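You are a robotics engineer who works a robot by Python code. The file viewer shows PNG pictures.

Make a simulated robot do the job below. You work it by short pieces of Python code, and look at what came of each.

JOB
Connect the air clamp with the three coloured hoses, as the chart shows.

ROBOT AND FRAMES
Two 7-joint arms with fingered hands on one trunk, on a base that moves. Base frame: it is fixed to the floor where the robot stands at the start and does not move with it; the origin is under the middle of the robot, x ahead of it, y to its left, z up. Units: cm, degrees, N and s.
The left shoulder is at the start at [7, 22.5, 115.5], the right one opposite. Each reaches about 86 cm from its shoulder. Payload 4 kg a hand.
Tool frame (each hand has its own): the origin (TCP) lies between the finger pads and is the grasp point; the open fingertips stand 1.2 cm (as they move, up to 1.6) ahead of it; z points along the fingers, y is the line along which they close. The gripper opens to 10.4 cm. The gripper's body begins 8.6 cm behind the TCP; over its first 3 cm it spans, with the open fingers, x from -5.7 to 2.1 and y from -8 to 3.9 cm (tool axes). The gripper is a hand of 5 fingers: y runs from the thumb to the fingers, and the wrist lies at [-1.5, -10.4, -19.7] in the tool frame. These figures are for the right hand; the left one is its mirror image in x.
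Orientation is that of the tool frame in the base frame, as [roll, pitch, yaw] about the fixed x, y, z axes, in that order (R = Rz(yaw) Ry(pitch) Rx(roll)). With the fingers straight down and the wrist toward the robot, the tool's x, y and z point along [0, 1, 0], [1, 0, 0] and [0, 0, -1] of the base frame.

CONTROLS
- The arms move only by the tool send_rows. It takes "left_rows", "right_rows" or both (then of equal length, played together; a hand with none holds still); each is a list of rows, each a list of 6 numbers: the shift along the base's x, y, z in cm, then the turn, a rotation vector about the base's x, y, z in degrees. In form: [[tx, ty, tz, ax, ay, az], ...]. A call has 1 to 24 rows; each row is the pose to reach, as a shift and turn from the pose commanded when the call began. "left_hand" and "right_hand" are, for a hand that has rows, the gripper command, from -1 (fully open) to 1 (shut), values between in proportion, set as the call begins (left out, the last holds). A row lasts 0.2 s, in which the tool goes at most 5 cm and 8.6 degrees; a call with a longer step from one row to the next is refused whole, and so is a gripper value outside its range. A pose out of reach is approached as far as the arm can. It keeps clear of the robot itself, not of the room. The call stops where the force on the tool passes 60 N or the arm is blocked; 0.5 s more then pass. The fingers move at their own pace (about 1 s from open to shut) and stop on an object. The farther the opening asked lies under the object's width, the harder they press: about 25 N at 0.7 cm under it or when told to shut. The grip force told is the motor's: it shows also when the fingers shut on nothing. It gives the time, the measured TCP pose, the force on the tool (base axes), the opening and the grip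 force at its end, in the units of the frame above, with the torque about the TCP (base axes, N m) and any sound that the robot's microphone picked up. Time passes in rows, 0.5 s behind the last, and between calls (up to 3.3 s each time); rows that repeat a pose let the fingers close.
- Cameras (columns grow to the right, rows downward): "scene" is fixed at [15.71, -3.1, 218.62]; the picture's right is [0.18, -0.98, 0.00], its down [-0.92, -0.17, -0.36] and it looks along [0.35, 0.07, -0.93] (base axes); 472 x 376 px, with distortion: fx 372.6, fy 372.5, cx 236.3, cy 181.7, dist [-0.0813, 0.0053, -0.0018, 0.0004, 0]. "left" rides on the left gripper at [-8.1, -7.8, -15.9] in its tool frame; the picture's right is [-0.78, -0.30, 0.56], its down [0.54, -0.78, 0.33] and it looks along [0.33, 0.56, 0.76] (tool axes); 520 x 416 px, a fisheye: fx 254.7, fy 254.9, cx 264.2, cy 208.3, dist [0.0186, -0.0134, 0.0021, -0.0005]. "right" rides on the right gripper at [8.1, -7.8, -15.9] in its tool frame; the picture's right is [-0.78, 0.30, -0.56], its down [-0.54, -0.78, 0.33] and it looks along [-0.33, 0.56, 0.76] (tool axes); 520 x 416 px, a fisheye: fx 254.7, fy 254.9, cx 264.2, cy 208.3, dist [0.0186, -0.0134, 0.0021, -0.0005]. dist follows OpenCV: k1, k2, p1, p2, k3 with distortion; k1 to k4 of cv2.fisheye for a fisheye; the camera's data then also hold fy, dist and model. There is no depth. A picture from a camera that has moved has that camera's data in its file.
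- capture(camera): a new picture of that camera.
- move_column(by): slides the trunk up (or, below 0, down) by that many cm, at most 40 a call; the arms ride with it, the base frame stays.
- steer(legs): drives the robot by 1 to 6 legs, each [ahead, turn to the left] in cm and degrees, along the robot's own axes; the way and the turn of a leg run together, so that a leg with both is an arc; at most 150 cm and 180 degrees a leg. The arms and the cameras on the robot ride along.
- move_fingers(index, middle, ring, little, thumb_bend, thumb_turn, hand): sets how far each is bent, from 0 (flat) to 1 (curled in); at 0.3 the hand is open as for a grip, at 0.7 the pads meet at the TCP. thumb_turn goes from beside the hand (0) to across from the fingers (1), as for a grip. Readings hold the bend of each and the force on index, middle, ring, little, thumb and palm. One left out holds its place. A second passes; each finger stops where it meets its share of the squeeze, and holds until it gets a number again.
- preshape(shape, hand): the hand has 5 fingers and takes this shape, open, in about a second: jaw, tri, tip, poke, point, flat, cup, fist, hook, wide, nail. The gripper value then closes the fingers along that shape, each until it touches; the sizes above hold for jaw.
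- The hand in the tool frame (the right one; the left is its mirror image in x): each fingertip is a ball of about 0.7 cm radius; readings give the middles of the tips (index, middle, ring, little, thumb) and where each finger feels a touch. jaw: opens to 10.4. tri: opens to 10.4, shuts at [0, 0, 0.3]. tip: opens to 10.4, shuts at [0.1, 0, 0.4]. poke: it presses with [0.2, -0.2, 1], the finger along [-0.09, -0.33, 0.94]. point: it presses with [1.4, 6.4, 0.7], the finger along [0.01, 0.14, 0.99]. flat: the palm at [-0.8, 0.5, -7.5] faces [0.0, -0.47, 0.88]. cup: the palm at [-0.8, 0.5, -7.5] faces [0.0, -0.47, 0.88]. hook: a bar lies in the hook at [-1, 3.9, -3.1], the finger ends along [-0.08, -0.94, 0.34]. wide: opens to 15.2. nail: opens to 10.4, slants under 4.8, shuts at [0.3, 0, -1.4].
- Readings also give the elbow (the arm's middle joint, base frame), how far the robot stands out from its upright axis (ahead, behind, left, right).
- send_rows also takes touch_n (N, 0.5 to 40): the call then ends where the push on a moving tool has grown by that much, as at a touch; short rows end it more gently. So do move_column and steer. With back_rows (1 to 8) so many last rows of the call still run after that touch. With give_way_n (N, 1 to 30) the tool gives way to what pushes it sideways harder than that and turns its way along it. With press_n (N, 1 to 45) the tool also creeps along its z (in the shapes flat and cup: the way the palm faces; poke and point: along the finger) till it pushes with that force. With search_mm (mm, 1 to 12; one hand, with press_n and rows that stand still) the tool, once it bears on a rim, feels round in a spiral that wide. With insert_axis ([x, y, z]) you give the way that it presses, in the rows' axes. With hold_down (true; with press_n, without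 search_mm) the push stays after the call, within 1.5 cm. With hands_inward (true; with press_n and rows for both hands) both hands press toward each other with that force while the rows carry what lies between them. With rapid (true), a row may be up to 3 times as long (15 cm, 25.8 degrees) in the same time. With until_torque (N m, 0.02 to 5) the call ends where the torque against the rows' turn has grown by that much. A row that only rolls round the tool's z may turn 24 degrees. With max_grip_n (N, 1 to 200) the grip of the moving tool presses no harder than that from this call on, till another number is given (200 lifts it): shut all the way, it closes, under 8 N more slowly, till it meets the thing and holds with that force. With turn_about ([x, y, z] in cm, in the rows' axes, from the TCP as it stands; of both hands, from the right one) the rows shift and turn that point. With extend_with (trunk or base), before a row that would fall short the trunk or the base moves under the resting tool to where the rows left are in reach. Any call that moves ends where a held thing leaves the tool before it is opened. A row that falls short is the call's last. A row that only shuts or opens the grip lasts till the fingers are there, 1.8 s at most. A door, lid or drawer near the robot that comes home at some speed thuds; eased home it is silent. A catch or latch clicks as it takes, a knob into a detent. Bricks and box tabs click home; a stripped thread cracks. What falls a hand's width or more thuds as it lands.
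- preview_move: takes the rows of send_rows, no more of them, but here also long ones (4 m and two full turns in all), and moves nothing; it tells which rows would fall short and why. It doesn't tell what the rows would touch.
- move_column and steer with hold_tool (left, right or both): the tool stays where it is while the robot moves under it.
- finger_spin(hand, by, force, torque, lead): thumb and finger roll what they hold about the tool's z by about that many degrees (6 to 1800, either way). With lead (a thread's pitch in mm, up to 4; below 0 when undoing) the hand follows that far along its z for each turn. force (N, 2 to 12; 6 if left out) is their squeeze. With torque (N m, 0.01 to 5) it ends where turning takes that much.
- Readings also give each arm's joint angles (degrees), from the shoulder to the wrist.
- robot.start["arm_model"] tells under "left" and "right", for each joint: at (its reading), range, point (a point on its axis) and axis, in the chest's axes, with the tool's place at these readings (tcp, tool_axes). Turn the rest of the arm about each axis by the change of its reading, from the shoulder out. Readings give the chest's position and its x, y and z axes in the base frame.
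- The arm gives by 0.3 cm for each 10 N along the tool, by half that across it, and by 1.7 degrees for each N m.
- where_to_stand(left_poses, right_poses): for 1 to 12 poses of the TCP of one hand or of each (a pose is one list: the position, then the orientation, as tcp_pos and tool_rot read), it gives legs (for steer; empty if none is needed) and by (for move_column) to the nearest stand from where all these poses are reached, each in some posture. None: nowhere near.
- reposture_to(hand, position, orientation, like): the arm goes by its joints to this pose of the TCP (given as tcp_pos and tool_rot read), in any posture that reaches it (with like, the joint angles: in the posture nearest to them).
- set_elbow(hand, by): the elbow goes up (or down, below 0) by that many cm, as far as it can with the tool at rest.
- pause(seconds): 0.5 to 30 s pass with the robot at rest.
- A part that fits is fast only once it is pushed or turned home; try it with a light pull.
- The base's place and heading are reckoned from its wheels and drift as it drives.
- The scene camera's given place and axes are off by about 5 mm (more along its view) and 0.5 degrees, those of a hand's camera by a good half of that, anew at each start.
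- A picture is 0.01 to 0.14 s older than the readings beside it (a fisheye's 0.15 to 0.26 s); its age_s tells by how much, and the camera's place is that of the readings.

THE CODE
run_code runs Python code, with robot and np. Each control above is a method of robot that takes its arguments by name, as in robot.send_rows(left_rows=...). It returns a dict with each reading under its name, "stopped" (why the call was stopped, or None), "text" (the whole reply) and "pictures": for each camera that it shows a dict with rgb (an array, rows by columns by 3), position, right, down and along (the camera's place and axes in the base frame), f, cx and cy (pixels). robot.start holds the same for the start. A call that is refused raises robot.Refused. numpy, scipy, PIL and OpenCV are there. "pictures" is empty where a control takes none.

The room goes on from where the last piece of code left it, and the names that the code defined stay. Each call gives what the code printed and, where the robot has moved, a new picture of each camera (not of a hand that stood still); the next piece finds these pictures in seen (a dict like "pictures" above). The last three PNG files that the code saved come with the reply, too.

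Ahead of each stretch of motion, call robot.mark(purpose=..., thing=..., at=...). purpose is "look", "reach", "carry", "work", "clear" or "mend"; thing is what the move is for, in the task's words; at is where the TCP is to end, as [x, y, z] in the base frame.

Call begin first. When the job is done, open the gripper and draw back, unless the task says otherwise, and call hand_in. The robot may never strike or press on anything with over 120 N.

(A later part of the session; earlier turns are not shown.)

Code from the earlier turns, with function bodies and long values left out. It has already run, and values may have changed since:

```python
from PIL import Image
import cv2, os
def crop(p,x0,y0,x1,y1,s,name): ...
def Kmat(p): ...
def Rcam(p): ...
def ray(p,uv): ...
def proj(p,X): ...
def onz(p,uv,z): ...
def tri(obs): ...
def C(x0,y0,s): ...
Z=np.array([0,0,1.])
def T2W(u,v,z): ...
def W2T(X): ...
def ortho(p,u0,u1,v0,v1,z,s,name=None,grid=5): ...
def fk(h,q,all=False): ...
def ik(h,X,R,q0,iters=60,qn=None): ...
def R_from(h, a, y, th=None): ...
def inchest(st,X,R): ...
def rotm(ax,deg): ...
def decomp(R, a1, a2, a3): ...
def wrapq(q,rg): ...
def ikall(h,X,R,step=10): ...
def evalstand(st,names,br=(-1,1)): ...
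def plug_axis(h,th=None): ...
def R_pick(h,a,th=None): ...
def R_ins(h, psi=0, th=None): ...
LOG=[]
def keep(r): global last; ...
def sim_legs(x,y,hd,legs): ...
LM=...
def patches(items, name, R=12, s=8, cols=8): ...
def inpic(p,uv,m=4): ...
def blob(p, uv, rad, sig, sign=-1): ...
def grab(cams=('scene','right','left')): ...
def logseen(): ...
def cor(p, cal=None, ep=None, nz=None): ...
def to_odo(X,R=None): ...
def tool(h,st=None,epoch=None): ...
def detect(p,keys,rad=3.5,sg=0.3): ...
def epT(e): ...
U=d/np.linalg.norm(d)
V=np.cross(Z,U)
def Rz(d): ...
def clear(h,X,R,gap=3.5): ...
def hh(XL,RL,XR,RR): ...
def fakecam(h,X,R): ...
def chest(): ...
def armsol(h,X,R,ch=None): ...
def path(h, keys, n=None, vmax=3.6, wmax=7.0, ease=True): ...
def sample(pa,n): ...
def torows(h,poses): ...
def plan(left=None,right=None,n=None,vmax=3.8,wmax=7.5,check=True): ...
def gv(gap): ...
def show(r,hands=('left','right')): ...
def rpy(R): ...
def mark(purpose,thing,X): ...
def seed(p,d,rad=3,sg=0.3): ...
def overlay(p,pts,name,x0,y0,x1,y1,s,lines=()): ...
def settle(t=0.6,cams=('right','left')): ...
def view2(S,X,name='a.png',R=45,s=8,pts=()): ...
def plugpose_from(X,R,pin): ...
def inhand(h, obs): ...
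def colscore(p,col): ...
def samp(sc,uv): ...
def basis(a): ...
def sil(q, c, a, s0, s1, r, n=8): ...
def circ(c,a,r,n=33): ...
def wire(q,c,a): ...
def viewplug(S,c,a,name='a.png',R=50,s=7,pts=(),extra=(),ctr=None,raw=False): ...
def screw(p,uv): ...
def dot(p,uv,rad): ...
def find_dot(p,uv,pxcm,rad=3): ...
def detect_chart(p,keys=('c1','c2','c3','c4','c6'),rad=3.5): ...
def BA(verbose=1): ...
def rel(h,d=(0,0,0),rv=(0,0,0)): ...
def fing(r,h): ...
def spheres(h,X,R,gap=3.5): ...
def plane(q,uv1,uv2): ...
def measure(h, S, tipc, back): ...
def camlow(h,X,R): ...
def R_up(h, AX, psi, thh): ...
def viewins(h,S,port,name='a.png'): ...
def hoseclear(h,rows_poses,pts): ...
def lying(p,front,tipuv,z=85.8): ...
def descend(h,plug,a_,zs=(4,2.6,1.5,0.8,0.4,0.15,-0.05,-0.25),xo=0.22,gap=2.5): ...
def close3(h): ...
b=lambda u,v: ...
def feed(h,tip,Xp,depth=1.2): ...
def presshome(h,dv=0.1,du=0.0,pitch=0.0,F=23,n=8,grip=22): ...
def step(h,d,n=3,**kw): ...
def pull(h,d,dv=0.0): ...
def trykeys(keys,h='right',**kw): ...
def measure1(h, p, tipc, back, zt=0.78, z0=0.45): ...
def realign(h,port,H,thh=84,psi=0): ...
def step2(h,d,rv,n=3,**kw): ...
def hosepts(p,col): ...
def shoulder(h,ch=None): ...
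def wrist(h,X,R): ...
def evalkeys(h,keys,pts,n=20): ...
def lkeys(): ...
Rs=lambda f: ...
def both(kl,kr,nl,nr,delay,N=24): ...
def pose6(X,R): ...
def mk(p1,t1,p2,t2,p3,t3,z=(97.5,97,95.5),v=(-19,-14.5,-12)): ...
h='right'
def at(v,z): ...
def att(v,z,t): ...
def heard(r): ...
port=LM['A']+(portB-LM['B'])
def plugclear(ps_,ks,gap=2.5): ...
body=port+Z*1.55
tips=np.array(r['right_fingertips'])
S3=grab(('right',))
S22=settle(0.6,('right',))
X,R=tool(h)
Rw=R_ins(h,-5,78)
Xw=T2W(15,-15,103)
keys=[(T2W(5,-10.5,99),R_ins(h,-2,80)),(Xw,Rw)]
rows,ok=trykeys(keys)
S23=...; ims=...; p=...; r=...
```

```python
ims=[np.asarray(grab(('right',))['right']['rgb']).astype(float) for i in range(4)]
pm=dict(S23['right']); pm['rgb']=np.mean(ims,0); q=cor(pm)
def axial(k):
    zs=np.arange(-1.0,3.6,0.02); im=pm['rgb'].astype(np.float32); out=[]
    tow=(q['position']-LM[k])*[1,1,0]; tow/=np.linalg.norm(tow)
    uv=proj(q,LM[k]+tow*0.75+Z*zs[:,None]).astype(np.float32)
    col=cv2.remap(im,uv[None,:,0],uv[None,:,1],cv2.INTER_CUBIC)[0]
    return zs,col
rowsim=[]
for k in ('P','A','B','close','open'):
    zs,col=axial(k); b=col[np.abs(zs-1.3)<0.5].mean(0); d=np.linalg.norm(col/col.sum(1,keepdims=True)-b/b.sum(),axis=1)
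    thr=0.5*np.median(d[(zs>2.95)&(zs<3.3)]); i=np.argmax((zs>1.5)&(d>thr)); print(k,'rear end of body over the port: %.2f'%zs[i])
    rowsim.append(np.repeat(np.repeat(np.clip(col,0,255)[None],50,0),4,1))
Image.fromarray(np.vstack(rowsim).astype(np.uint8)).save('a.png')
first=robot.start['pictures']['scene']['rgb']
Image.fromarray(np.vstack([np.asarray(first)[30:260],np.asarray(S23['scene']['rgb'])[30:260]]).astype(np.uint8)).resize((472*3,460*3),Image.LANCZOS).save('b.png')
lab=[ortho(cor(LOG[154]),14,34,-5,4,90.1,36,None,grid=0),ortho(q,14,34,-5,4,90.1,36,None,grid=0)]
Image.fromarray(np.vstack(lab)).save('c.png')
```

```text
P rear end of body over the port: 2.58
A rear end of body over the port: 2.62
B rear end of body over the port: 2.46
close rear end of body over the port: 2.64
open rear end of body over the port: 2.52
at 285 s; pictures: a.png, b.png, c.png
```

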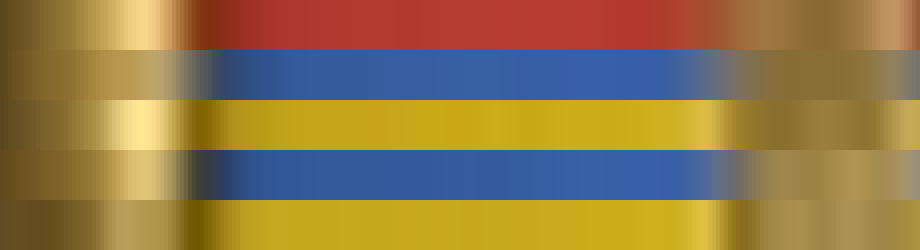

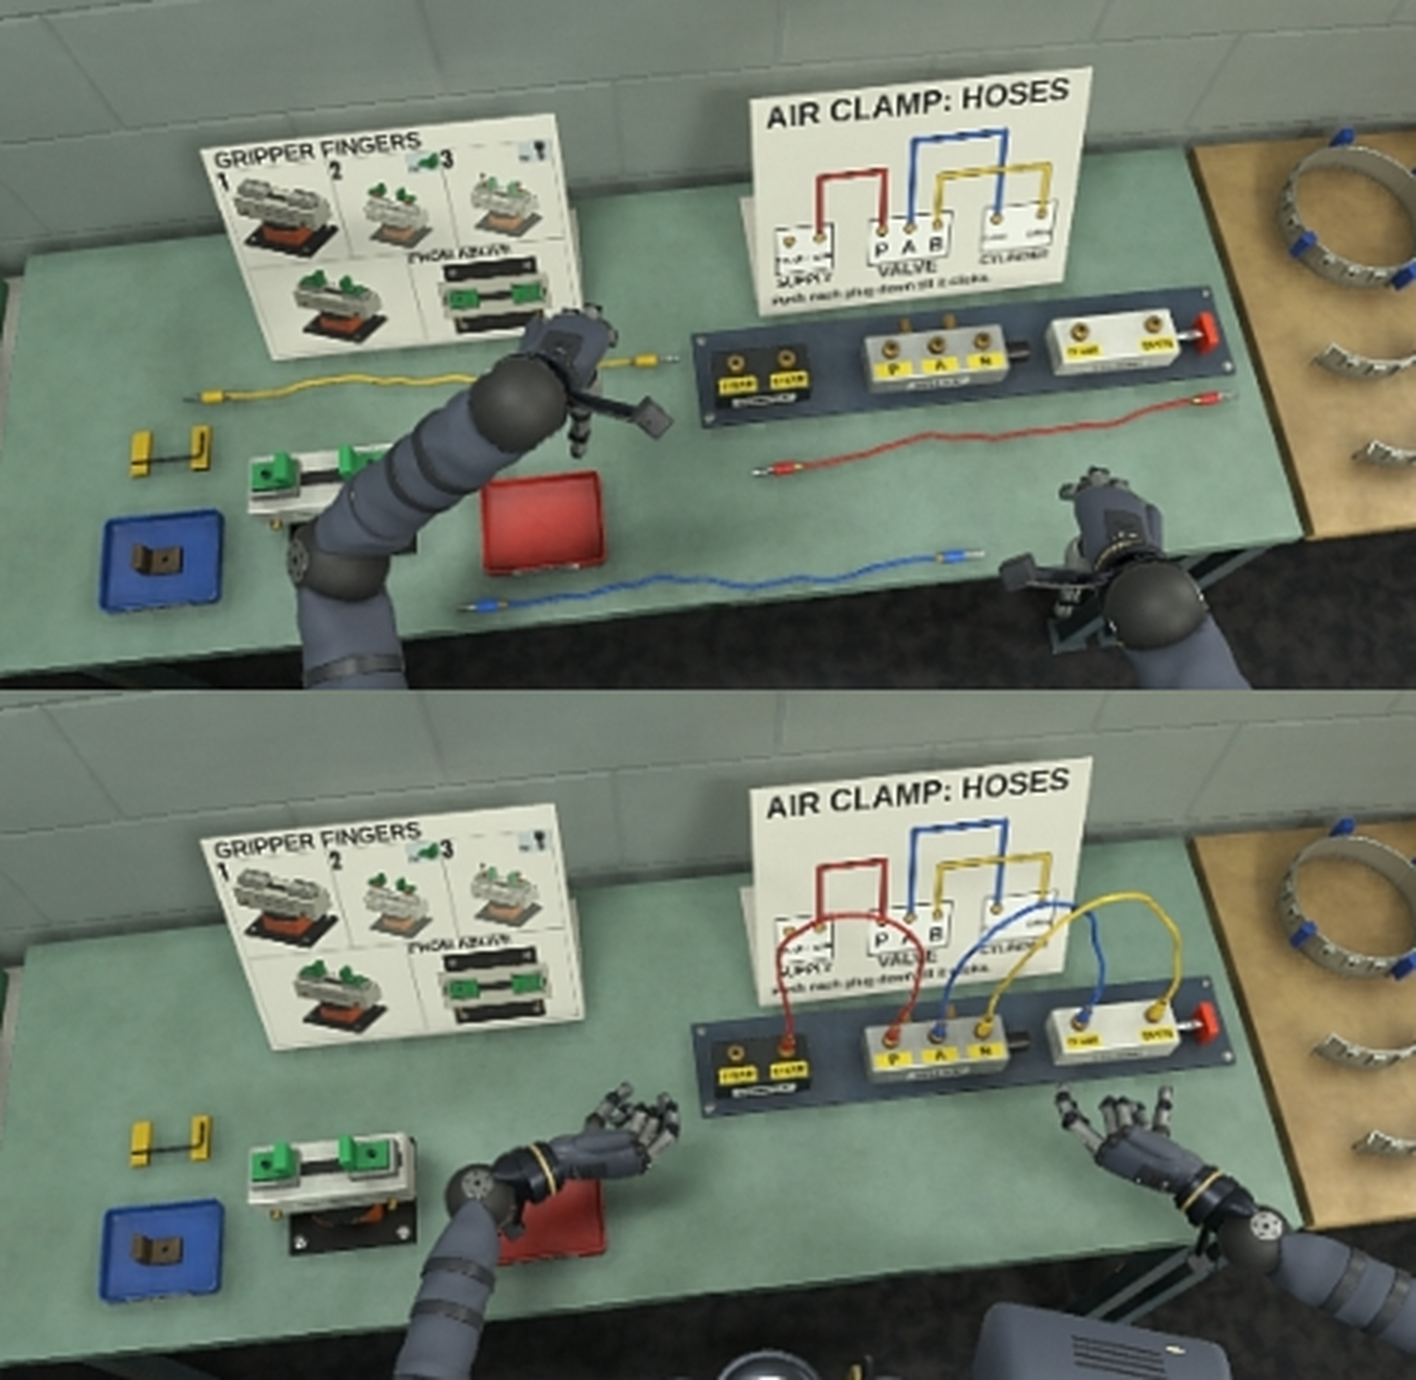

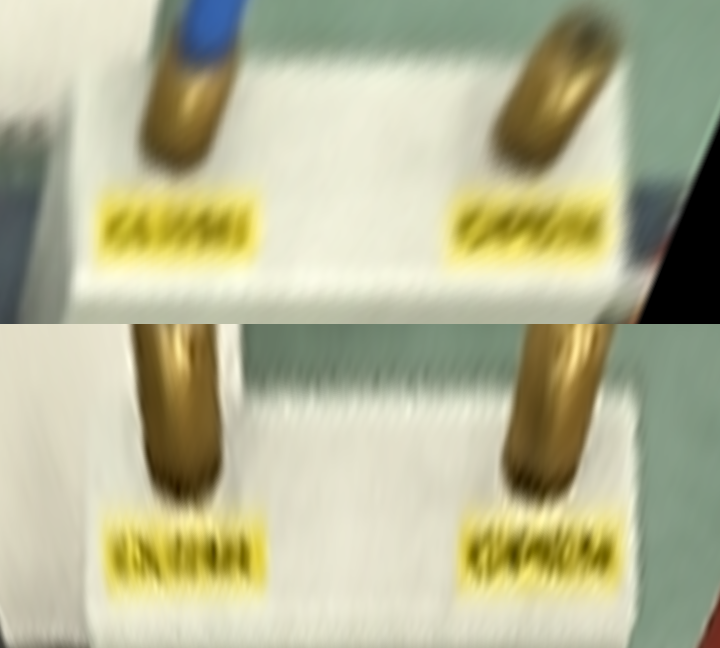

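Request:
hand_in()

```text
Handed in.
```

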